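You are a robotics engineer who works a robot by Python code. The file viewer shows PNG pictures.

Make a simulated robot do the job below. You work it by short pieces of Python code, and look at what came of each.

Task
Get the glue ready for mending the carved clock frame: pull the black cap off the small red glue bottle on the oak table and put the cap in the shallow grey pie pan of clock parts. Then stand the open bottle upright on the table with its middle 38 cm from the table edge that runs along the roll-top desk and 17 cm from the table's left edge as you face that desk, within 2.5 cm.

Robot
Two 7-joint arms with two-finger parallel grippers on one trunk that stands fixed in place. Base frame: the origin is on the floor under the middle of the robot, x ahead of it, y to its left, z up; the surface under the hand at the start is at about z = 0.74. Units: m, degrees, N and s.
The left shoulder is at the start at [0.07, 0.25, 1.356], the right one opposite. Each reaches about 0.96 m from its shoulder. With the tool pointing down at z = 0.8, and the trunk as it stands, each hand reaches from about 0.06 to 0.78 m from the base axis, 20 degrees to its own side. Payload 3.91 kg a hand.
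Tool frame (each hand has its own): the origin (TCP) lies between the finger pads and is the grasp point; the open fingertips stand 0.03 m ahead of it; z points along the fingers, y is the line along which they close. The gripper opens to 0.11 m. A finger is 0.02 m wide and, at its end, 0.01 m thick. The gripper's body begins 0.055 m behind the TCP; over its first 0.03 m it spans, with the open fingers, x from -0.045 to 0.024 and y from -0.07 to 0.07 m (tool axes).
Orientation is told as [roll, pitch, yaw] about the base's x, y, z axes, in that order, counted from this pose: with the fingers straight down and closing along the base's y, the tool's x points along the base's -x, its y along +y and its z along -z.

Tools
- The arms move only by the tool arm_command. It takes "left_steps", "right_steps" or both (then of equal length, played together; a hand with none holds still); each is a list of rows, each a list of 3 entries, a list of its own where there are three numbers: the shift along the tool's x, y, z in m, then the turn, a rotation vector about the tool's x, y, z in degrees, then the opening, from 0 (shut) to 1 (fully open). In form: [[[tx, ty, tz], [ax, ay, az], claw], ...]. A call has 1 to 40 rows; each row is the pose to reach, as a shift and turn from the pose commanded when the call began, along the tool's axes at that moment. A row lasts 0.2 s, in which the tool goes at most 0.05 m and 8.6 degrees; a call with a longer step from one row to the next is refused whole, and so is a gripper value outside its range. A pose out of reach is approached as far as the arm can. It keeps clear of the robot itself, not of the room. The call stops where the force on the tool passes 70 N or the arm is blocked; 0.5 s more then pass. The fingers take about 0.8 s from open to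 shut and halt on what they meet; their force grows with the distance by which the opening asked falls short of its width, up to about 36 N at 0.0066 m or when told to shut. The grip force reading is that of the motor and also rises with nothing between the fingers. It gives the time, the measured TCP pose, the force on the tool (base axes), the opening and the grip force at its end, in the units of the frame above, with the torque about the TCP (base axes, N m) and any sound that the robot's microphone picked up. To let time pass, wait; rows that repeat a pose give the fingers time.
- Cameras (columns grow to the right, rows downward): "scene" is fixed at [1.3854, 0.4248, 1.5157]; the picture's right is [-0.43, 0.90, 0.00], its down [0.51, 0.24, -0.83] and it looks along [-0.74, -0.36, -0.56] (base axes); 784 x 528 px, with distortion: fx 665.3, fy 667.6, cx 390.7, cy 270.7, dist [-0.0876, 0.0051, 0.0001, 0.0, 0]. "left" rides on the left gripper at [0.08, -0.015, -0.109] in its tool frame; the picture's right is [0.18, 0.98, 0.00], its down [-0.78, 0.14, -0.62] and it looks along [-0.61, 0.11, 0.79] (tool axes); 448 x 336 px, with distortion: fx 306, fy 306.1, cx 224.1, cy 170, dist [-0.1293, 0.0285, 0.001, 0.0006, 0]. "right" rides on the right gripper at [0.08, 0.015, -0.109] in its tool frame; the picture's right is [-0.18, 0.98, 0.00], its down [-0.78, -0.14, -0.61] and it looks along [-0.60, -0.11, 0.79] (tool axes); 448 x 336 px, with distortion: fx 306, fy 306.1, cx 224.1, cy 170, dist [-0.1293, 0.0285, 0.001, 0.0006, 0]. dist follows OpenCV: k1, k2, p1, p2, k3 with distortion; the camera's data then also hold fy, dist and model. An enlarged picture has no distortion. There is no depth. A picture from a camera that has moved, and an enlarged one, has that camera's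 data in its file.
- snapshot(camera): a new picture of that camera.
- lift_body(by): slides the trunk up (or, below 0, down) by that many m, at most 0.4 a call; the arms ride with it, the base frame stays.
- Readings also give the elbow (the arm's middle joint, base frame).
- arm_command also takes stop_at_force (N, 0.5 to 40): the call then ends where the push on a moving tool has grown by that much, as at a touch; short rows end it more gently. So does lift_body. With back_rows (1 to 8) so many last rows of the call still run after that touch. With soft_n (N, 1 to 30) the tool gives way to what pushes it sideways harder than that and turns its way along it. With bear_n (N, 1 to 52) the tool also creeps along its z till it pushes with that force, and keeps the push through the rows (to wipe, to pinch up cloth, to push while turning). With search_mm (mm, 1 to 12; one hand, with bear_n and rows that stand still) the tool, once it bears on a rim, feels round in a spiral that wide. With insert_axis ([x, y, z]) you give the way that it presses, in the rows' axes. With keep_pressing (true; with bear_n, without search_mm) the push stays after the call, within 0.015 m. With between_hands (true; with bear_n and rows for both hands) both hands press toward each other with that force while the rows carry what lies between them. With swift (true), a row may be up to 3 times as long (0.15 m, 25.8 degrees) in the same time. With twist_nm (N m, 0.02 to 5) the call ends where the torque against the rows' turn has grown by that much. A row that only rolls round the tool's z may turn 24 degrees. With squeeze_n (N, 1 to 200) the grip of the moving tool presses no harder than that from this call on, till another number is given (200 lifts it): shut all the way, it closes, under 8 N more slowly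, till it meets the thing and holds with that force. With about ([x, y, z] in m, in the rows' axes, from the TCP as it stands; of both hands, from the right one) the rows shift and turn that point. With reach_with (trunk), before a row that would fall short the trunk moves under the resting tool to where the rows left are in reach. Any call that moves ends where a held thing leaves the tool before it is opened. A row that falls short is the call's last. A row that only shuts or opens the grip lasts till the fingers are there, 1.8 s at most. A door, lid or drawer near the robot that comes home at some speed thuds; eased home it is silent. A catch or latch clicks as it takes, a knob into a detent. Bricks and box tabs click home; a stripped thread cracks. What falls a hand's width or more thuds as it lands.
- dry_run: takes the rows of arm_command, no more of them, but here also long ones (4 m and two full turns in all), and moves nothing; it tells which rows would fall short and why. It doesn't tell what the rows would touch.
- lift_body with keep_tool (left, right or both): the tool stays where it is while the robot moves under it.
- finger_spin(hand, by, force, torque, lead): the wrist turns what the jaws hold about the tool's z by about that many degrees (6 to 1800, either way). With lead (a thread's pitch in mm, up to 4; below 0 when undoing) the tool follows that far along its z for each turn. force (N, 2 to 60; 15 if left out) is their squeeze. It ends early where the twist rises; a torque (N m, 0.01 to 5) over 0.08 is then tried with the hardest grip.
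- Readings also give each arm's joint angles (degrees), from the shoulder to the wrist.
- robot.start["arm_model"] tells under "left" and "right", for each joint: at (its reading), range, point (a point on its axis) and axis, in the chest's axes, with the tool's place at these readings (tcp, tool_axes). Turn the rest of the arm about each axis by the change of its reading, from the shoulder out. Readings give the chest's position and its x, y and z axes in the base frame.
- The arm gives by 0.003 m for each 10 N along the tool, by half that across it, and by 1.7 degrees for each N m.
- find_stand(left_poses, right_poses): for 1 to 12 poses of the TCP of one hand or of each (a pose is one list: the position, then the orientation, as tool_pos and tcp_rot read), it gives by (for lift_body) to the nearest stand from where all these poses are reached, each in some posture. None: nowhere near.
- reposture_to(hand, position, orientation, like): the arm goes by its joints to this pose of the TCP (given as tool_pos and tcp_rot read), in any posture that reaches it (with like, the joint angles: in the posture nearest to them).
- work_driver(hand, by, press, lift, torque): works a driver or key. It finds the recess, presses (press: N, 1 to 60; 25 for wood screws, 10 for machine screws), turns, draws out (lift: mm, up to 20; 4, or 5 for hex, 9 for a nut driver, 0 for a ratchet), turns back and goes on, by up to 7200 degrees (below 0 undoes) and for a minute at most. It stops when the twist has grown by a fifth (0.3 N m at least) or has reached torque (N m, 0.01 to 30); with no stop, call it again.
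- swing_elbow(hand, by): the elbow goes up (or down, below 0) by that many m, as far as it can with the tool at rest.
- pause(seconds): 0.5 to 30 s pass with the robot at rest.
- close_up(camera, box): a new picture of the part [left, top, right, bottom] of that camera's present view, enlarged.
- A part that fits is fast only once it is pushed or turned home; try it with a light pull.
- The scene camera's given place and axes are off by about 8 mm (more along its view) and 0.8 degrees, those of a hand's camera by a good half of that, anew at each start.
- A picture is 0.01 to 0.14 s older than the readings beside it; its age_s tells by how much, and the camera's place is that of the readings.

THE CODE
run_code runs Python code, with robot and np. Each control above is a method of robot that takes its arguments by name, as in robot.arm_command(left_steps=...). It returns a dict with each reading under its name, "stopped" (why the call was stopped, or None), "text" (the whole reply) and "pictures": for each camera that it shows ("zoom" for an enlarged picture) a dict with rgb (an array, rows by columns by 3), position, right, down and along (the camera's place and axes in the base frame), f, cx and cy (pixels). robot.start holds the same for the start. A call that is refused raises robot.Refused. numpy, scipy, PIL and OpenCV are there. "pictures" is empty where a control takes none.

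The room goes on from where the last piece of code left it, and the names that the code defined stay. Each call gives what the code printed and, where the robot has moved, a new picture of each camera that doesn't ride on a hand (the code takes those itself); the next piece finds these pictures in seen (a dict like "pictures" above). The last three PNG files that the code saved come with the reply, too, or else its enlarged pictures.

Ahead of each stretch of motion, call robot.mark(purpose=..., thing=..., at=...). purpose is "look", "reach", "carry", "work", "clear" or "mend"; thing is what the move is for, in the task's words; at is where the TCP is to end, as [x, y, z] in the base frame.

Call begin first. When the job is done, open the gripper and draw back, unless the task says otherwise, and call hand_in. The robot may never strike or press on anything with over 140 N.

Request:
begin()

```text
The code runs in /workdir/runs/start0.
time_s: 0.0
left_tool_pos: [0.4315, 0.2543, 0.9744]
left_tcp_rot: [-0.1, 0.2, 0.1]
left_wrist_force: [-0.4, 0.1, 0.6]
left_torque: [0.01, 0.0, -0.03]
left_gripper_width: 0.1098
left_finger_force: 0.1
left_joint angles: [24.3, 48.2, -43.5, 122.9, 52.1, -100.7, 53.5]
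left_elbow: [0.1988, 0.5388, 1.1114]
right_tool_pos: [0.6641, -0.1947, 1.0606]
right_tcp_rot: [0.0, 0.0, 0.0]
right_wrist_force: [0.6, 0.1, 0.3]
right_torque: [0.03, -0.01, -0.02]
right_gripper_width: 0.1102
right_finger_force: 0.1
right_joint angles: [67.9, 33.0, -70.9, 83.5, 70.8, -94.1, 46.6]
right_elbow: [0.3941, -0.4498, 1.2301]
trunk travel left (down, up): [-0.791, 0.149]
chest position: [0.0053, 0.0002, 1.3569]
chest axes: [[1.0, 0.0, -0.0037], [0.0, 1.0, -0.0003], [0.0037, 0.0003, 1.0]]
at 0 s; pictures: scene
```

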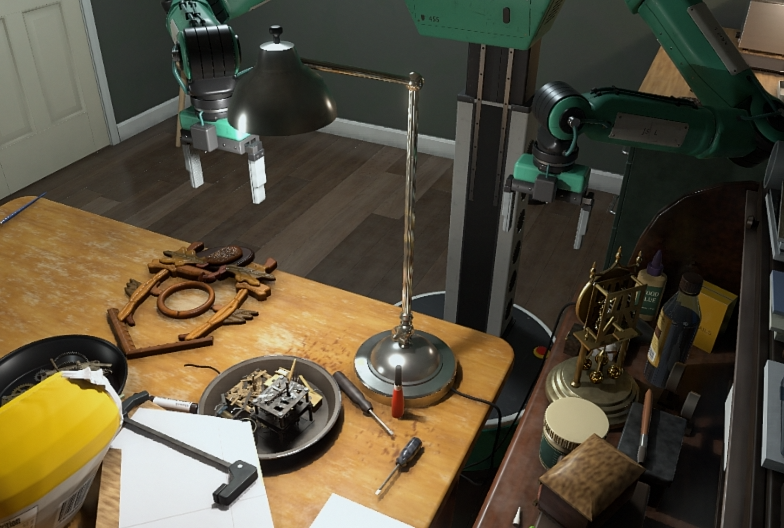

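```python
from PIL import Image
import json
print(robot.start.keys())
print(robot.start['text'] if 'text' in robot.start else '')
print(robot.start['arm_model'])
def save(p,name):
    Image.fromarray(np.array(p['rgb']).astype(np.uint8)).save(name)
z=robot.close_up(camera='scene',box=[330,330,490,450])
print(z['text']); print({k:v for k,v in z['pictures']['zoom'].items() if k!='rgb'})
save(z['pictures']['zoom'],'z.png')
L=robot.snapshot(camera='left');R=robot.snapshot(camera='right')
print(L['text'],{k:v for k,v in L['pictures']['left'].items() if k!='rgb'})
for n,p in (('L',L['pictures']['left']),('R',R['pictures']['right'])):
    Image.fromarray(p['rgb']).resize((896,672),Image.LANCZOS).save(n+'.png')
print({k:v for k,v in robot.start['pictures']['scene'].items() if k!='rgb'})
```

```text
dict_keys(['stopped', 'text', 'time_s', 'left_tool_pos', 'left_tcp_rot', 'left_wrist_force', 'left_torque', 'left_gripper_width', 'left_finger_force', 'left_joint angles', 'left_elbow', 'right_tool_pos', 'right_tcp_rot', 'right_wrist_force', 'right_torque', 'right_gripper_width', 'right_finger_force', 'right_joint angles', 'right_elbow', 'trunk travel left (down, up)', 'chest position', 'chest axes', 'pictures', 'arm_model'])
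time_s: 0.0
left_tool_pos: [0.4315, 0.2543, 0.9744]
left_tcp_rot: [-0.1, 0.2, 0.1]
left_wrist_force: [-0.4, 0.1, 0.6]
left_torque: [0.01, 0.0, -0.03]
left_gripper_width: 0.1098
left_finger_force: 0.1
left_joint angles: [24.3, 48.2, -43.5, 122.9, 52.1, -100.7, 53.5]
left_elbow: [0.1988, 0.5388, 1.1114]
right_tool_pos: [0.6641, -0.1947, 1.0606]
right_tcp_rot: [0.0, 0.0, 0.0]
right_wrist_force: [0.6, 0.1, 0.3]
right_torque: [0.03, -0.01, -0.02]
right_gripper_width: 0.1102
right_finger_force: 0.1
right_joint angles: [67.9, 33.0, -70.9, 83.5, 70.8, -94.1, 46.6]
right_elbow: [0.3941, -0.4498, 1.2301]
trunk travel left (down, up): [-0.791, 0.149]
chest position: [0.0053, 0.0002, 1.3569]
chest axes: [[1.0, 0.0, -0.0037], [0.0, 1.0, -0.0003], [0.0037, 0.0003, 1.0]]
{'left': {'at': [24.31, 48.2, -43.5, 122.87, 52.1, -100.74, 53.54], 'range': [[-66.0, 170.0], [-23.0, 147.0], [-147.0, 147.0], [2.0, 144.0], [-164.0, 164.0], [-115.0, 115.0], [-172.0, 172.0]], 'point': [[0.065, 0.174, 0.0006], [0.065, 0.2496, 0.0007], [0.0982, 0.339, -0.0721], [0.1931, 0.5386, -0.2451], [0.2763, 0.4527, -0.2347], [0.423, 0.2539, -0.187], [0.4233, 0.2539, -0.242]], 'axis': [[0.0, -1.0, -0.0003], [0.9099, -0.0001, 0.4149], [-0.2766, -0.7457, 0.6062], [-0.4019, -0.4832, -0.7778], [-0.583, 0.79, -0.1896], [-0.804, -0.5946, -0.005], [-0.0059, -0.0004, 1.0]], 'slides': [False, False, False, False, False, False, False], 'tcp': [0.4241, 0.254, -0.377], 'tool_axes': [[-1.0, -0.0005, -0.0059], [-0.0005, 1.0, 0.0004], [0.0059, 0.0004, -1.0]]}, 'right': {'at': [67.85, 33.0, -70.88, 83.49, 70.76, -94.08, 46.64], 'range': [[-66.0, 170.0], [-23.0, 147.0], [-147.0, 147.0], [2.0, 144.0], [-164.0, 164.0], [-115.0, 115.0], [-172.0, 172.0]], 'point': [[0.065, -0.1748, 0.0005], [0.065, -0.2504, 0.0005], [0.1584, -0.3158, -0.0371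], [0.3882, -0.4524, -0.1227], [0.4833, -0.3791, -0.1202], [0.6554, -0.1966, -0.1012], [0.6557, -0.1966, -0.1562]], 'axis': [[0.0, -1.0, -0.0003], [-0.3736, 0.0003, -0.9276], [0.778, -0.5445, -0.3135], [0.1875, -0.275, 0.943], [0.684, 0.7256, 0.0755], [0.7274, -0.6862, 0.0047], [0.0065, 0.0, -1.0]], 'slides': [False, False, False, False, False, False, False], 'tcp': [0.6566, -0.1966, -0.2912], 'tool_axes': [[-1.0, -0.0005, -0.0065], [-0.0005, 1.0, 0.0], [0.0065, 0.0, -1.0]]}}
4.35 times; it has an f, cx and cy of its own
{'position': array([1.3854, 0.4248, 1.5157]), 'right': array([-0.4339,  0.901 ,  0.    ]), 'down': array([ 0.5088,  0.245 , -0.8253]), 'along': array([-0.7435, -0.3581, -0.5647]), 'f': 2897.3, 'cx': 307.1, 'cy': -257.7, 'age_s': 0.07}
taken {'position': array([0.3506, 0.2397, 1.083 ]), 'right': array([-1.791e-01,  9.838e-01, -3.000e-04]), 'down': array([0.7769, 0.1416, 0.6135]), 'along': array([ 0.6036,  0.1095, -0.7897]), 'f': 306.0, 'cx': 224.1, 'cy': 170.0, 'fy': 306.1, 'dist': array([-0.1293,  0.0285,  0.001 ,  0.0006,  0.    ]), 'model': 'radial', 'age_s': 0.046}
{'position': array([1.3854, 0.4248, 1.5157]), 'right': array([-0.4339,  0.901 ,  0.    ]), 'down': array([ 0.5088,  0.245 , -0.8253]), 'along': array([-0.7435, -0.3581, -0.5647]), 'f': 665.3, 'cx': 390.7, 'cy': 270.7, 'fy': 667.6, 'dist': array([-0.0876,  0.0051,  0.0001,  0.    ,  0.    ]), 'model': 'radial', 'age_s': 0.07}
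at 0 s; pictures: z.png, L.png, R.png
```

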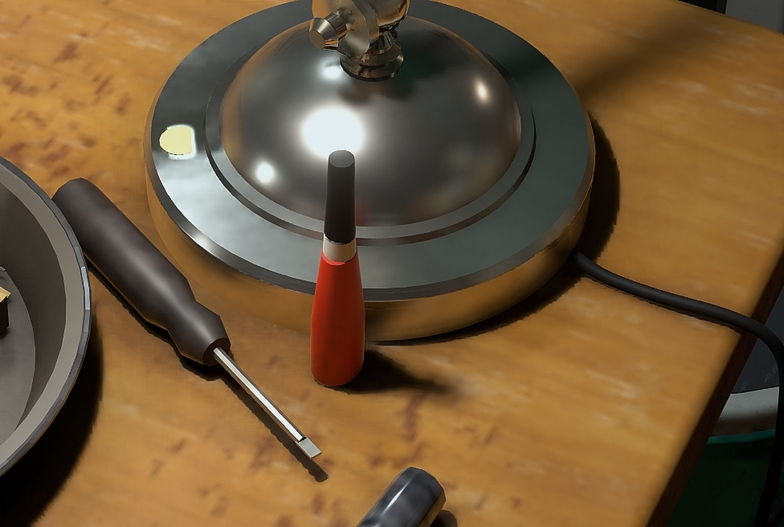

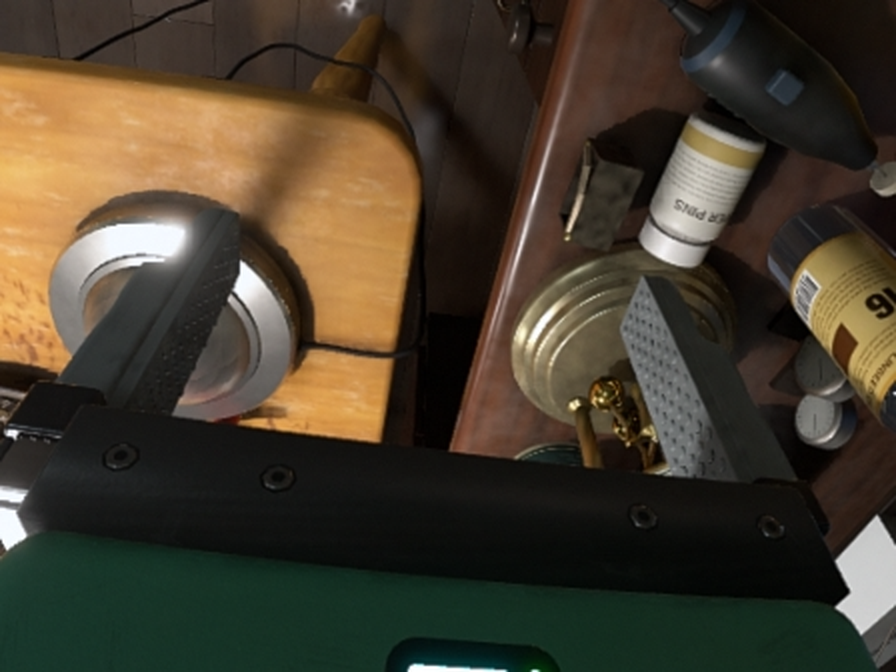

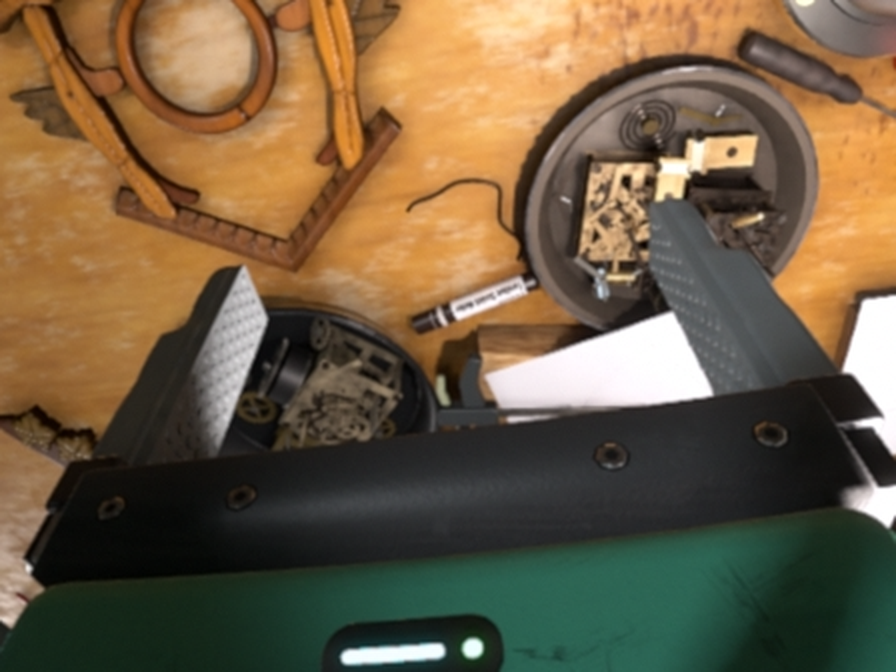

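```python
import cv2
from scipy.spatial.transform import Rotation as Rot, Slerp
def K(p): return np.array([[p['f'],0,p['cx']],[0,p.get('fy',p['f']),p['cy']],[0,0,1.]])
def ray(p,u,v):
    d=p.get('dist',None)
    d=np.zeros(5) if d is None else np.array(d,float)
    x,y=cv2.undistortPointsIter(np.array([[[u,v]]],float),K(p),d,None,None,(3,50,1e-9))[0,0]
    r=x*np.array(p['right'])+y*np.array(p['down'])+np.array(p['along'])
    return np.array(p['position']),r/np.linalg.norm(r)
def onz(p,u,v,z=0.74):
    o,r=ray(p,u,v); return o+r*(z-o[2])/r[2]
def proj(p,P):
    P=np.atleast_2d(P)-np.array(p['position'])
    M=np.array([p['right'],p['down'],p['along']])
    d=p.get('dist',None); d=np.zeros(5) if d is None else np.array(d,float)
    return cv2.projectPoints((P@M.T).astype(float),np.zeros(3),np.zeros(3),K(p),d)[0][:,0]
def tri(obs):
    A=np.zeros((3,3));b=np.zeros(3);rs=[]
    for p,u,v in obs:
        o,r=ray(p,u,v);M=np.eye(3)-np.outer(r,r);A+=M;b+=M@o;rs.append((o,M))
    X=np.linalg.solve(A,b)
    return X,[np.linalg.norm(M@(X-o)) for o,M in rs]
np.set_printoptions(precision=4,suppress=True)
S0=robot.start['pictures']['scene'];Z0=z['pictures']['zoom'];L0=L['pictures']['left'];R0=R['pictures']['right']
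def zoom(cam,box,name):
    p=robot.close_up(camera=cam,box=box)['pictures']['zoom'];save(p,name);return p
Image.fromarray(S0['rgb']).resize((1568,1056),Image.LANCZOS).save('S.png')
Za=zoom('scene',[380,280,620,528],'a.png')
Zb=zoom('scene',[180,330,380,480],'b.png')
print('bottle base',onz(Z0,337,371))
for uv in [(512,348),(503,377),(480,428),(457,476),(432,524),(470,328),(394,303),(280,270),(160,235),(45,199)]:
    print(uv,onz(S0,*uv))
for uv in [(0,60),(100,66),(230,84),(330,102),(418,190),(405,280),(385,430)]:
    print('L',uv,onz(L0,uv[0]/2,uv[1]/2))
```

```text
bottle base [0.7205 0.1165 0.74  ]
(512, 348) [0.4886 0.2315 0.74  ]
(503, 377) [0.5663 0.2399 0.74  ]
(480, 428) [0.6902 0.2429 0.74  ]
(457, 476) [0.7908 0.2439 0.74  ]
(432, 524) [0.8795 0.2425 0.74  ]
(470, 328) [0.4683 0.1448 0.74  ]
(394, 303) [ 0.4604 -0.0137  0.74  ]
(280, 270) [ 0.4613 -0.275   0.74  ]
(160, 235) [ 0.4623 -0.6002  0.74  ]
(45, 199) [ 0.4549 -0.9925  0.74  ]
L (0, 60) [0.4612 0.0028 0.74  ]
L (100, 66) [0.4577 0.0624 0.74  ]
L (230, 84) [0.4581 0.1365 0.74  ]
L (330, 102) [0.4597 0.1926 0.74  ]
L (418, 190) [0.5038 0.249  0.74  ]
L (405, 280) [0.5685 0.2502 0.74  ]
L (385, 430) [0.7121 0.2536 0.74  ]
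at 0 s; pictures: S.png, a.png, b.png
```

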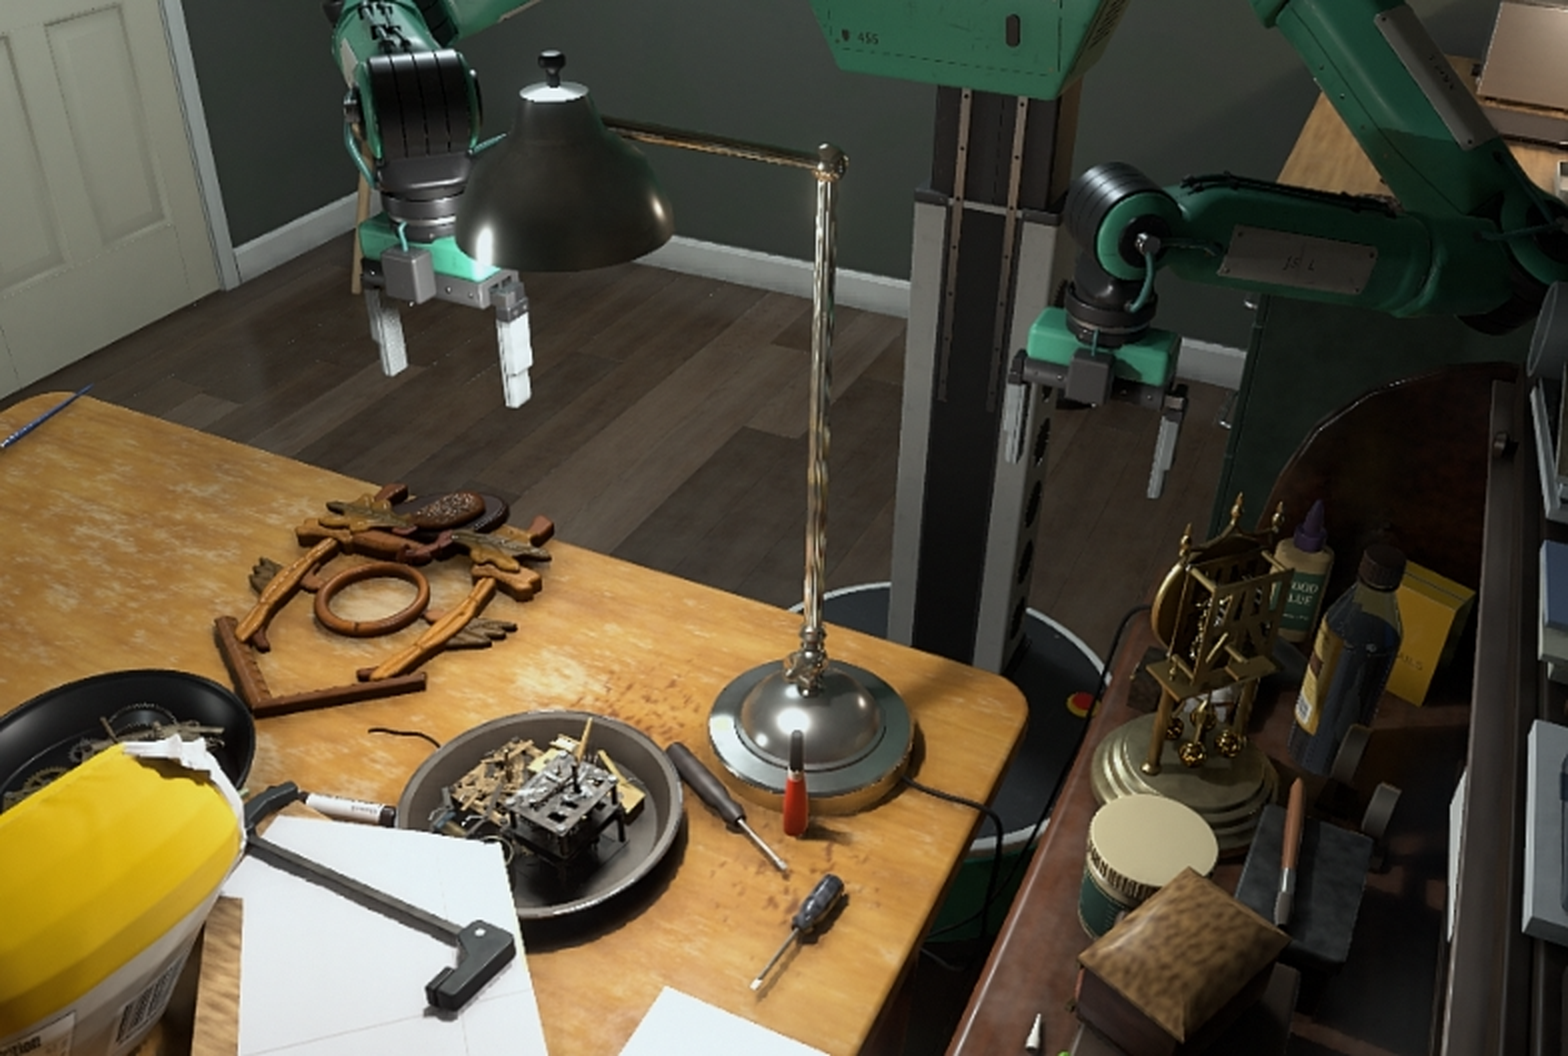

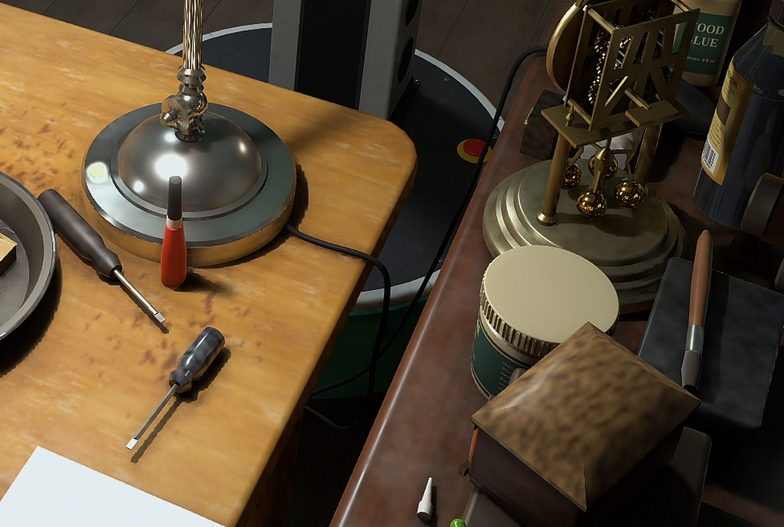

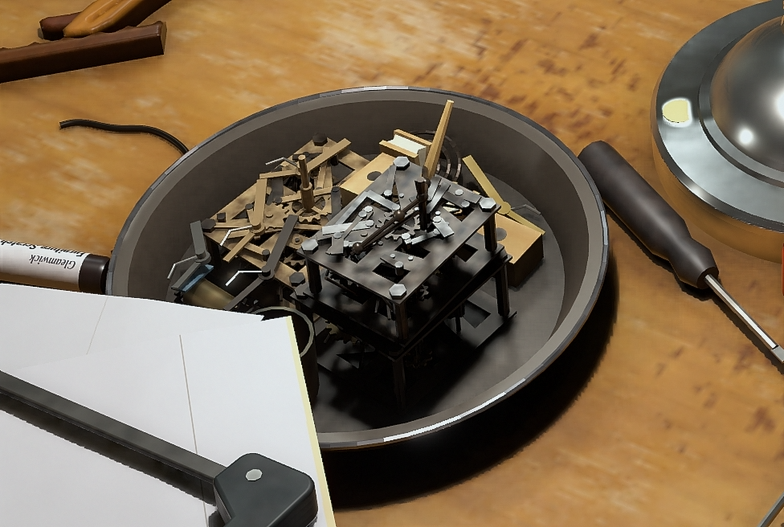

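```python
Zc=zoom('scene',[210,10,450,170],'a.png')
Zd=zoom('scene',[300,250,520,430],'b.png')
Ze=zoom('left',[0,20,230,230],'c.png')
```

```text
at 0 s; pictures: a.png, b.png, c.png
```

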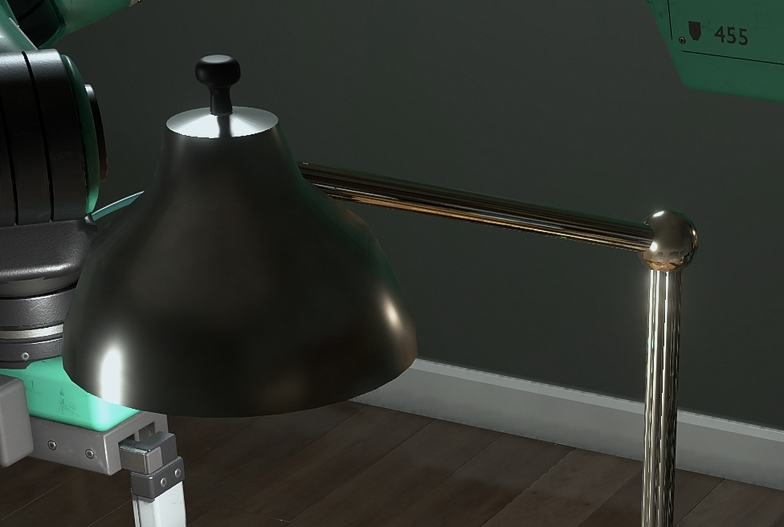

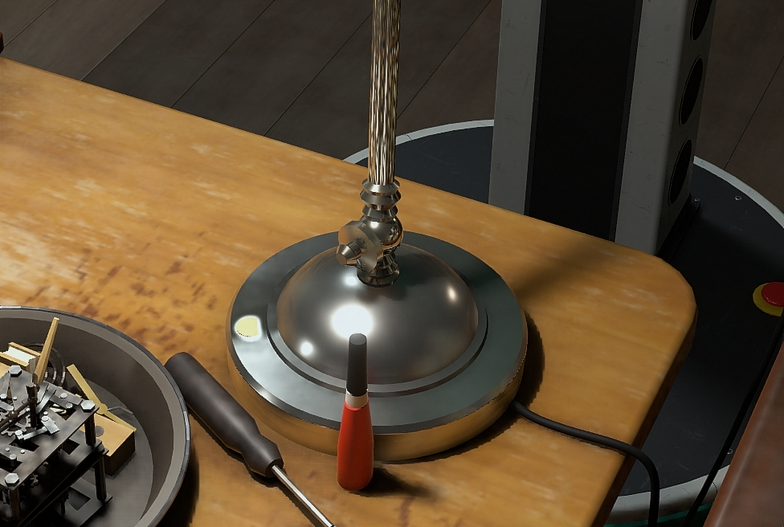

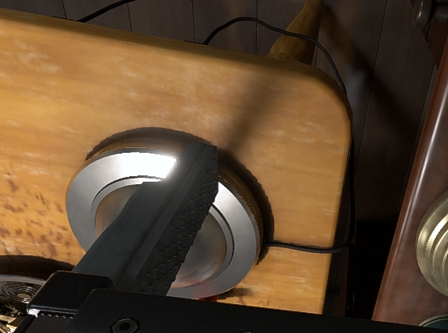

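```python
Zf=zoom('scene',[353,360,443,422],'d.png')
Zg=zoom('right',[248,0,448,170],'e.png')
Zh=zoom('right',[100,0,340,180],'f.png')
```

```text
at 0 s; pictures: d.png, e.png, f.png
```

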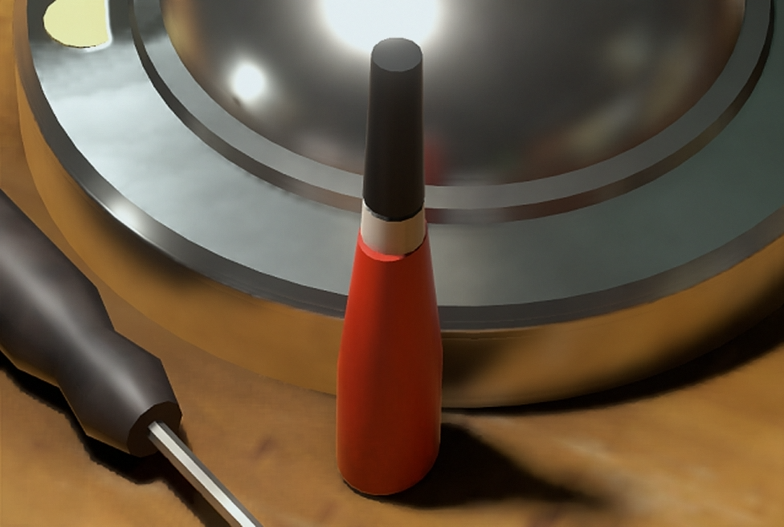

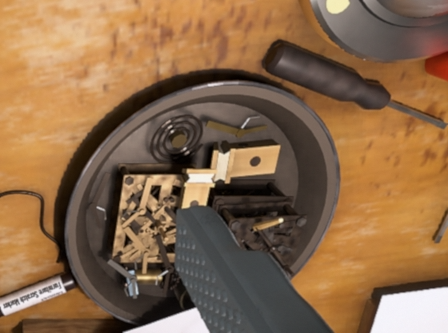

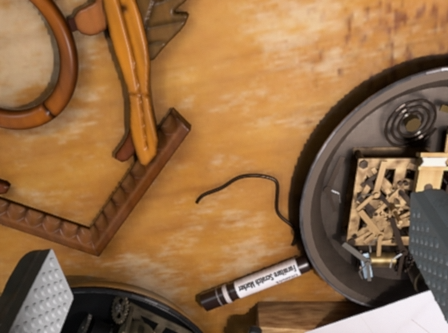

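```python
def onvert(p,u,v,xy):
    o,r=ray(p,u,v); t=((np.array(xy)-o[:2])@r[:2])/(r[:2]@r[:2]); return o+r*t
# cross checks scene/right
print('screwdriver tip',onz(Z0,314,452,0.748), 'handle end',onz(Z0,74,196,0.75),onz(Zg,271,56,0.75))
print('tri handle front',tri([(Z0,218,351),(Zg,388,102)]))
print('tri wire end',tri([(Zb,61,124),(Zh,197,201)]))
print('tri frame corner',tri([(Zb,165,25),(Zh,190,127)]))
print('tri other screwdriver tip',tri([(Za,131,447),(Zg,436,241)]))
print('tri cable',tri([(Zd,516,405),(Ze,266,243)]))
for zz in (0.755,0.76,0.765):
    pts=np.array([onz(Zd,*uv,zz) for uv in [(228,326),(527,330),(378,433),(345,232),(270,400),(480,405)]])
    A=np.c_[2*pts[:,:2],np.ones(len(pts))];s=np.linalg.lstsq(A,(pts[:,:2]**2).sum(1),rcond=None)[0];print('lamp base',zz,s[:2],np.sqrt(s[2]+s[:2]@s[:2]))
c=s[:2]
print('pole foot',onvert(Zd,379,272,c),'hinge',onvert(Zd,378,237,c),'top',onvert(Zc,670,240,c))
b=onz(Zf,388,466);print('bottle',b)
for n,uv in dict(captop=(397,54),capbot=(394,203),collarbot=(393,236),sh=(390,365),l=(337,400),r=(441,400),cl=(371,55),cr=(423,55),cbl=(363,200),cbr=(425,200)).items(): print(n,onvert(Zf,*uv,b[:2]))
print('base outline',[onz(Zf,*uv)[:2] for uv in [(339,472),(346,486),(358,493),(376,496),(398,493),(418,484),(432,470),(438,455)]])
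print('bottle shadow',onz(Z0,400,374),onz(Z0,450,388))
print('pole shadow',onz(Ze,232,140),onz(Ze,290,75),onz(Zd,530,295),onz(Zd,600,255))
for t in np.arange(0.55,0.95,0.05):
    o,r=ray(Zc,222,122);o2,r2=ray(Zc,240,362);P=o+r*t
    Q=onvert(Zc,240,362,P[:2]);print(round(t,2),'shade top',P,'bottom',Q,'dia',np.linalg.norm(onvert(Zc,63,365,P[:2])-onvert(Zc,417,350,P[:2])))
for zz in (0.77,0.78):
  for p,uvs in ((Zb,[(105,285),(170,165),(270,105),(380,87),(500,110),(590,180),(609,250),(570,350),(480,412),(390,440)]),(Zg,[(65,235),(85,165),(150,100),(235,80),(310,110),(340,180),(315,252)])):
    pts=np.array([onz(p,*uv,zz) for uv in uvs])
    A=np.c_[2*pts[:,:2],np.ones(len(pts))];s=np.linalg.lstsq(A,(pts[:,:2]**2).sum(1),rcond=None)[0];print('pan',zz,s[:2],np.sqrt(s[2]+s[:2]@s[:2]))
```

```text
screwdriver tip [0.7648 0.1285 0.748 ] handle end [ 0.6914 -0.008   0.75  ] [ 0.6964 -0.0052  0.75  ]
tri handle front (array([0.7423, 0.0804, 0.7547]), [np.float64(0.0005393325176162946), np.float64(0.0005393325176161357)])
tri wire end (array([ 0.7828, -0.2515,  0.7472]), [np.float64(0.004850747765361818), np.float64(0.004850747765361694)])
tri frame corner (array([ 0.7144, -0.2401,  0.7633]), [np.float64(0.003912284790337582), np.float64(0.00391228479033753)])
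tri other screwdriver tip (array([0.8738, 0.157 , 0.7489]), [np.float64(0.0009027575506276445), np.float64(0.0009027575506277745)])
tri cable (array([0.6336, 0.1807, 0.7438]), [np.float64(0.0055794152340614), np.float64(0.00557941523406136)])
lamp base 0.755 [0.6177 0.0822] 0.08629684929315318
lamp base 0.76 [0.6227 0.0844] 0.08572962930305796
lamp base 0.765 [0.6278 0.0867] 0.08516240931295944
pole foot [0.6275 0.0872 0.8045] hinge [0.6279 0.0864 0.8298] top [0.6249 0.0932 1.2395]
bottle [0.7203 0.1164 0.74  ]
captop [0.7199 0.1173 0.8428]
capbot [0.72   0.117  0.8069]
collarbot [0.7201 0.1169 0.7988]
sh [0.7202 0.1166 0.7663]
l [0.7244 0.1079 0.7572]
r [0.7164 0.1252 0.7575]
cl [0.7218 0.1132 0.8425]
cr [0.718  0.1215 0.8426]
cbl [0.7224 0.112  0.8076]
cbr [0.7178 0.1221 0.8078]
base outline [array([0.7256, 0.1089]), array([0.7282, 0.1115]), array([0.7288, 0.1143]), array([0.728 , 0.1176]), array([0.7256, 0.1209]), array([0.722 , 0.1233]), array([0.7177, 0.1242]), array([0.7138, 0.1236])]
bottle shadow [0.712  0.1375 0.74  ] [0.7103 0.1564 0.74  ]
pole shadow [0.5292 0.1537 0.74  ] [0.4667 0.198  0.74  ] [0.5386 0.1473 0.74  ] [0.4849 0.1729 0.74  ]
0.55 shade top [0.9529 0.1177 1.3704] bottom [0.9536 0.1167 1.3098] dia 0.08938785063126987
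0.6 shade top [0.9135 0.0898 1.3571] bottom [0.9144 0.0887 1.2911] dia 0.09751401887047619
0.65 shade top [0.8742 0.0619 1.3439] bottom [0.8751 0.0607 1.2723] dia 0.1056401871096826
0.7 shade top [0.8349 0.034  1.3307] bottom [0.8359 0.0327 1.2536] dia 0.11376635534888896
0.75 shade top [0.7956 0.0061 1.3175] bottom [0.7966 0.0046 1.2349] dia 0.12189252358809527
0.8 shade top [ 0.7563 -0.0218  1.3043] bottom [ 0.7573 -0.0234  1.2162] dia 0.13001869182730166
0.85 shade top [ 0.7169 -0.0498  1.2911] bottom [ 0.7181 -0.0514  1.1975] dia 0.13814486006650803
0.9 shade top [ 0.6776 -0.0777  1.2779] bottom [ 0.6788 -0.0794  1.1787] dia 0.1462710283057144
pan 0.77 [ 0.8103 -0.0608] 0.1110217887663439
pan 0.77 [ 0.8079 -0.0563] 0.10764635479792187
pan 0.78 [ 0.818  -0.0543] 0.10953296231111254
pan 0.78 [ 0.8022 -0.0595] 0.1049362250195273
at 0 s; pictures: none, as the robot has not moved
```

```python
Zi=zoom('scene',[490,230,784,428],'a.png')
Zj=zoom('scene',[460,70,730,252],'b.png')
Zk=zoom('scene',[110,10,400,206],'c.png')
print('pillar foot',tri([(Za,546,218),(L0,578/2,405/2)]))
print('ball',tri([(Za,569,176),(L0,606/2,392/2)]))
print('table corner L',[onz(Ze,*uv) for uv in [(0,22),(100,33),(200,47),(280,66),(347,130),(340,200),(325,300)]])
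```

```text
pillar foot (array([0.6003, 0.3642, 0.8044]), [np.float64(0.004080780144240337), np.float64(0.0040807801442402265)])
ball (array([0.5705, 0.3699, 0.8233]), [np.float64(0.0026592148322509544), np.float64(0.0026592148322511122)])
table corner L [array([ 0.4666, -0.008 ,  0.74  ]), array([0.4615, 0.0607, 0.74  ]), array([0.4583, 0.1314, 0.74  ]), array([0.4614, 0.1901, 0.74  ]), array([0.5031, 0.2474, 0.74  ]), array([0.572 , 0.2511, 0.74  ]), array([0.7045, 0.2526, 0.74  ])]
at 0 s; pictures: a.png, b.png, c.png
```

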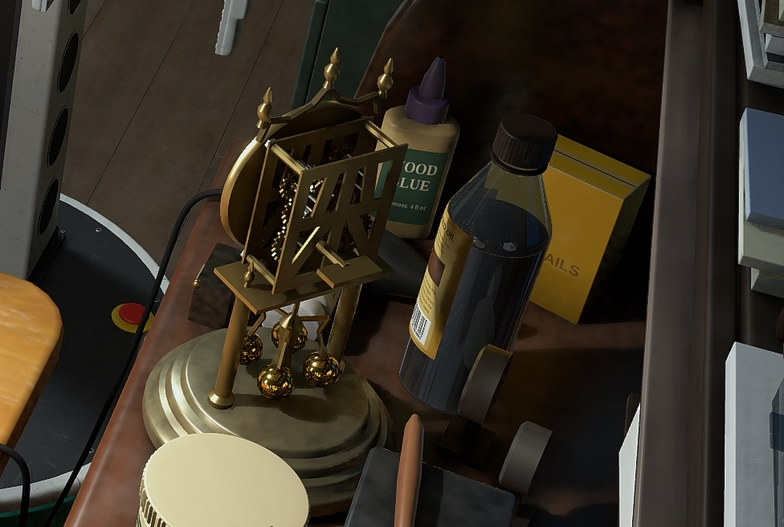

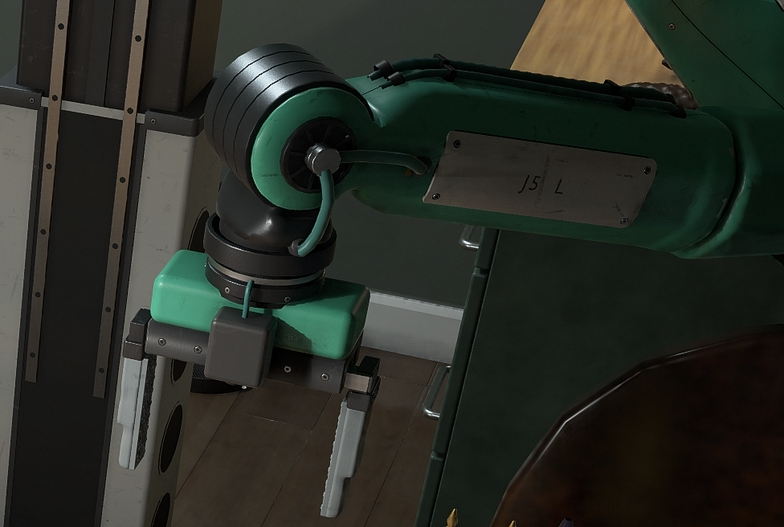

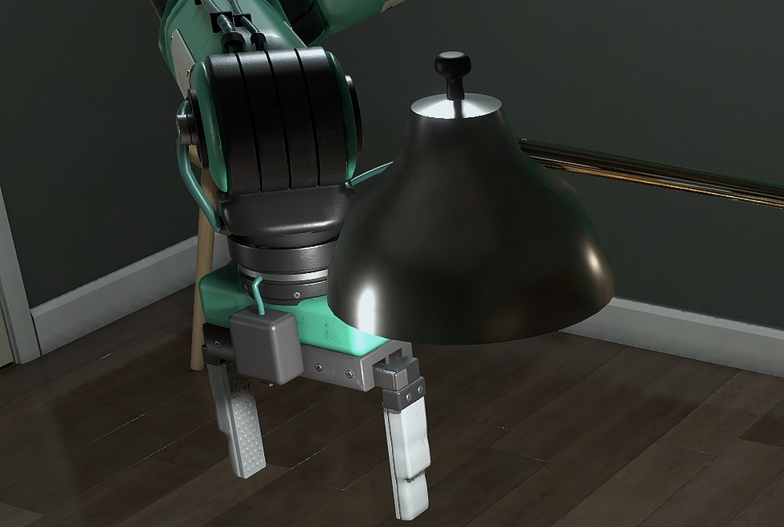

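```python
from scipy.optimize import least_squares
AM=robot.start['arm_model']
ST=robot.start
Rd=np.diag([-1.,1,-1])
def R_of(rpy): return Rot.from_euler('xyz',rpy,degrees=True).as_matrix()@Rd
def rpy_of(R): return Rot.from_matrix(R@Rd).as_euler('xyz',degrees=True)
def pose(h,st=None):
    st=st or ST; return np.array(st[h+'_tool_pos']),R_of(st[h+'_tcp_rot'])
def fk(h,q,dz=0,st=None):
    st=st or ST
    m=AM[h];R=np.eye(3);t=np.zeros(3);pts=[];axs=[]
    for i in range(7):
        p=np.array(m['point'][i]);a=np.array(m['axis'][i]);a=a/np.linalg.norm(a)
        pts.append(R@p+t);axs.append(R@a)
        Ri=Rot.from_rotvec(a*np.radians(q[i]-m['at'][i])).as_matrix()
        t=R@(p-Ri@p)+t;R=R@Ri
    C=np.array(st['chest axes']).T;c=np.array(st['chest position'])+[0,0,dz]
    return C@(R@np.array(m['tcp'])+t)+c, C@R@np.array(m['tool_axes']).T, np.array(pts)@C.T+c, np.array(axs)@C.T
for h in ('left','right'):
    f=fk(h,ST[h+'_joint angles']);print(f[0],rpy_of(f[1]),f[2][3],f[2][5])
def ik(h,P,Rm,q0,dz=0,w=0.0002):
    lo,hi=np.array(AM[h]['range']).T
    q0=np.clip(q0,lo+.1,hi-.1)
    def e(q):
        p,R,_,_=fk(h,q,dz);return np.r_[(p-P)*5,Rot.from_matrix(R@Rm.T).as_rotvec(),w*(q-q0)]
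    s=least_squares(e,q0,bounds=(lo,hi),x_scale=30)
    return s.x,np.linalg.norm(s.fun[:6])
def ori(az,pitch,camtop=True):
    a,p=np.radians([az,pitch]);zz=np.array([np.cos(a)*np.cos(p),np.sin(a)*np.cos(p),-np.sin(p)])
    x=np.array([np.cos(a)*np.sin(p),np.sin(a)*np.sin(p),np.cos(p)])*(1 if camtop else -1)
    return np.c_[x,np.cross(zz,x),zz]
def rowof(P0,R0_,P,R,c):
    return [list(map(float,R0_.T@(P-P0))),list(map(float,Rot.from_matrix(R0_.T@R).as_rotvec(degrees=True))),float(c)]
rng=np.random.default_rng(0)
B=np.array([0.719,0.118,0.784])
def sols(h,P,Rm,dz=0,n=12):
    lo,hi=np.array(AM[h]['range']).T;out=[]
    for k in range(n):
        q0=np.array(ST[h+'_joint angles'],float)
        if k: q0[4:]=rng.uniform(lo,hi)[4:]
        q,e=ik(h,P,Rm,q0,dz,w=0.00005)
        if e<0.01 and all(np.abs(q-o).max()>20 for o in out): out.append(q)
    for q in out:
        f=fk(h,q,dz);print('  ',q.round(0),'elb',f[2][3].round(2),'wr',f[2][5].round(3))
for az,p in ((-60,22),(-50,25)):
    Rm=ori(az,p);print(az,p);sols('left',B-0.017*Rm[:,2],Rm)
for az,p in ((-60,22),(-30,22),(0,22)):
    Rm=ori(az,p);print('place',az,p);sols('left',np.array([0.63,-0.133,0.784])-0.017*Rm[:,2],Rm,dz=-0.08)
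P0,R0m=pose('left');Rm=ori(-60,22)
print(robot.dry_run(left_steps=[rowof(P0,R0m,B-0.017*Rm[:,2],Rm,0.4)]))
```

```text
[0.4279 0.2539 0.9783] [-0.0385 -0.1543 -0.0346] [0.1975 0.5387 1.1109] [0.4274 0.254  1.1683]
[ 0.6608 -0.1964  1.0637] [-0.0181 -0.1595  0.0873] [ 0.3932 -0.4522  1.2332] [ 0.6603 -0.1964  1.2537]
-60 22
   [ 31.   5.  -7.  37.  87. -55.  77.] elb [0.29 0.28 1.02] wr [0.623 0.284 0.862]
   [ 37.  17. -51.  37. 134. -41.  70.] elb [0.31 0.35 1.06] wr [0.623 0.284 0.862]
   [  31.    0.    8.   37. -107.   60. -104.] elb [0.29 0.26 1.02] wr [0.623 0.284 0.862]
   [  37.   17.  -52.   37.  -45.   41. -110.] elb [0.32 0.35 1.06] wr [0.623 0.284 0.862]
   [  31.    8.  -16.   37.  -84.   52. -103.] elb [0.29 0.3  1.03] wr [0.623 0.284 0.862]
   [  58.   17. -125.   37.   47.   42. -143.] elb [0.39 0.35 1.14] wr [0.623 0.284 0.862]
-50 25
   [ 24.   4.  -8.  49.  79. -44.  90.] elb [0.25 0.28 1.  ] wr [0.598 0.262 0.871]
   [  48.   24.  -91.   49. -164.  -20.   44.] elb [0.35 0.4  1.11] wr [0.598 0.262 0.871]
   [ 31.  18. -43.  49. 116. -29.  87.] elb [0.28 0.36 1.03] wr [0.598 0.262 0.871]
   [ 41.  24. -74.  49. 164. -20.  63.] elb [0.32 0.39 1.08] wr [0.598 0.262 0.871]
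   [  53.   24. -104.   49.   38.   23. -148.] elb [0.37 0.39 1.13] wr [0.598 0.262 0.872]
   [  42.   24.  -76.   49.  -13.   20. -118.] elb [0.32 0.39 1.08] wr [0.598 0.262 0.872]
   [  60.   21. -123.   49. -115.  -29.   21.] elb [0.39 0.38 1.16] wr [0.598 0.262 0.871]
place -60 22
   [ 15. -13. -16.  68.  54. -43. 109.] elb [0.19 0.16 0.91] wr [0.534 0.033 0.862]
   [  46.   14.  -86.   68.   16.   -1. -144.] elb [0.35 0.32 1.  ] wr [0.534 0.033 0.862]
   [  29.    8.  -55.   68. -108.   19.  -48.] elb [0.27 0.29 0.93] wr [0.534 0.033 0.862]
   [  45.   13.  -85.   68. -142.    2.   12.] elb [0.35 0.32 1.  ] wr [0.534 0.033 0.862]
   [  46.   14.  -86.   68. -164.    1.   36.] elb [0.35 0.32 1.  ] wr [0.534 0.033 0.862]
   [ 48.  14. -90.  68. -47.  -2. -79.] elb [0.36 0.32 1.01] wr [0.534 0.033 0.862]
place -30 22
   [  5. -23. -14.  74.  10. -20. 146.] elb [0.12 0.09 0.91] wr [ 0.464 -0.037  0.862]
   [ 32.   7. -72.  74. 148.  33.  74.] elb [0.29 0.28 0.94] wr [ 0.464 -0.037  0.862]
   [ 38.   8. -82.  74. -31. -37. -96.] elb [0.32 0.29 0.97] wr [ 0.464 -0.037  0.862]
   [  12.   -7.  -37.   74.  -18.  -21. -159.] elb [0.17 0.19 0.89] wr [ 0.464 -0.037  0.862]
   [  7. -15. -25.  74.  -3. -19. 172.] elb [0.14 0.14 0.9 ] wr [ 0.464 -0.037  0.862]
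   [ 12.  -8. -35.  74. 164.  21.  17.] elb [0.17 0.18 0.89] wr [ 0.464 -0.037  0.862]
place 0 22
   [  62.  -11. -125.   64.    1.  -76.  -56.] elb [0.41 0.16 1.09] wr [ 0.438 -0.133  0.862]
   [  9. -23. -30.  64. 103.  38.  71.] elb [0.14 0.08 0.92] wr [ 0.438 -0.133  0.862]
   [   9.  -23.  -30.   64.  -77.  -38. -109.] elb [0.14 0.08 0.92] wr [ 0.438 -0.133  0.862]
   [  70.  -18. -141.   64. -164.   74.  136.] elb [0.42 0.12 1.14] wr [ 0.438 -0.133  0.862]
   [ 31.  -6. -73.  64. -42. -64. -90.] elb [0.28 0.19 0.94] wr [ 0.438 -0.133  0.862]
{'stopped': None, 'text': 'every row is in reach', 'every row is in reach': '', 'pictures': {}}
at 0 s; pictures: scene
```

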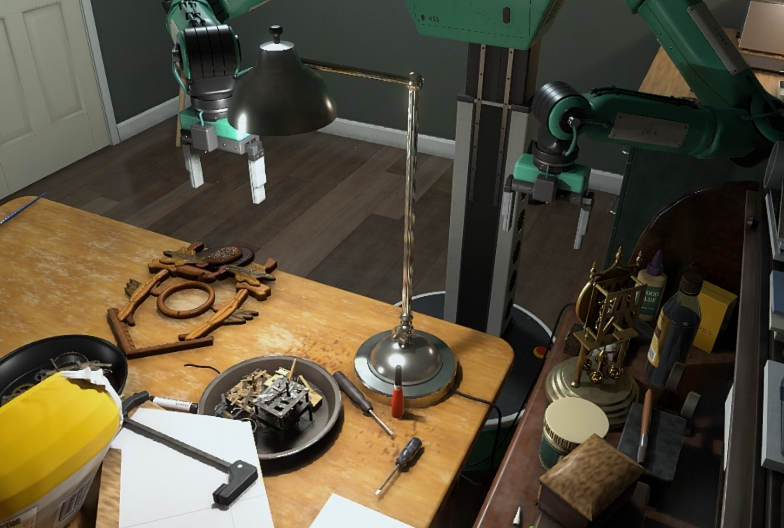

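```python
def onx(p,u,v,x):
    o,r=ray(p,u,v); return o+r*(x-o[0])/r[0]
for zz in (0.75,0.77):
    print('desk corner',onz(S0,567,305,zz),'edge',onz(S0,475,526,zz),'L edge',onz(L0,450/2,450/2,zz),onz(L0,568/2,0,zz),'yellow box',onz(Zi,578,323,zz),'glue',onz(Zi,400,228,zz),'oil',onz(Zi,440,380,zz))
for x in (0.25,0.30,0.35):
    print('panel',x,[onx(S0,*uv,x)[1:] for uv in [(634,255),(640,230),(655,210),(680,194),(715,184),(750,181)]])
print('oil top',onvert(Zi,525,130,onz(Zi,440,380,0.76)[:2]),'glue top',onvert(Zi,440,57,onz(Zi,400,228,0.76)[:2]))
print('clock',[onx(Zi,*uv,x) for uv,x in [((222,205),0.57),((268,88),0.57),((336,48),0.56),((215,270),0.58),((258,312),0.63),((302,170),0.63)]])
print('jar',onz(Za,550,293,0.83),onz(Za,482,293,0.83))
from PIL import ImageDraw
def boxpts(lo,hi): return np.array([[x,y,z] for x in (lo[0],hi[0]) for y in (lo[1],hi[1]) for z in (lo[2],hi[2])])
def drawbox(d,p,P,Rm,lo,hi,col='red',s=1):
    uv=proj(p,boxpts(lo,hi)@Rm.T+P)*s
    for i in range(8):
        for b_ in (1,2,4):
            if not i&b_: d.line([tuple(uv[i]),tuple(uv[i|b_])],fill=col)
for h,p,n in (('left',Zj,'a.png'),('right',Zk,'b.png')):
    im=Image.fromarray(p['rgb']);d=ImageDraw.Draw(im);P,Rm=pose(h)
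    drawbox(d,p,P,Rm,(-.01,.055,-.055),(.01,.065,.03));drawbox(d,p,P,Rm,(-.01,-.065,-.055),(.01,-.055,.03))
    drawbox(d,p,P,Rm,(-.025,-.06,-.105),(.025,.06,-.075),'yellow')
    im.save(n)
im=Image.fromarray(L0['rgb']).resize((896,672));d=ImageDraw.Draw(im);P,Rm=pose('left')
drawbox(d,L0,P,Rm,(-.01,.055,-.04),(.01,.065,.03),s=2);drawbox(d,L0,P,Rm,(-.01,-.065,-.04),(.01,-.055,.03),s=2);im.save('c.png')
```

```text
desk corner [0.3354 0.2923 0.75  ] edge [0.8646 0.2974 0.75  ] L edge [0.715  0.3073 0.75  ] [0.3838 0.3061 0.75  ] yellow box [0.3633 0.5577 0.75  ] glue [0.3081 0.4338 0.75  ] oil [0.4621 0.4805 0.75  ]
desk corner [0.3628 0.2957 0.77  ] edge [0.8782 0.3008 0.77  ] L edge [0.6932 0.3033 0.77  ] [0.3818 0.3021 0.77  ] yellow box [0.39   0.5543 0.77  ] glue [0.3363 0.4336 0.77  ] oil [0.4862 0.4791 0.77  ]
panel 0.25 [array([0.3871, 0.8403]), array([0.3871, 0.895 ]), array([0.4044, 0.9412]), array([0.4388, 0.9817]), array([0.4898, 1.013 ]), array([0.5418, 1.0308])]
panel 0.3 [array([0.3887, 0.87  ]), array([0.3887, 0.9223]), array([0.4053, 0.9665]), array([0.4382, 1.0052]), array([0.487 , 1.0352]), array([0.5367, 1.0522])]
panel 0.35 [array([0.3904, 0.8998]), array([0.3904, 0.9496]), array([0.4062, 0.9918]), array([0.4376, 1.0287]), array([0.4841, 1.0573]), array([0.5315, 1.0735])]
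oil top [0.4743 0.4829 0.9573] glue top [0.3222 0.4292 0.9046]
clock [array([0.57  , 0.3361, 0.9202]), array([0.57  , 0.3478, 1.0047]), array([0.56  , 0.3769, 1.0328]), array([0.58  , 0.3405, 0.8807]), array([0.63  , 0.3725, 0.8999]), array([0.63  , 0.3783, 0.9987])]
jar [0.6995 0.381  0.83  ] [0.719  0.3405 0.83  ]
at 0 s; pictures: a.png, b.png, c.png
```

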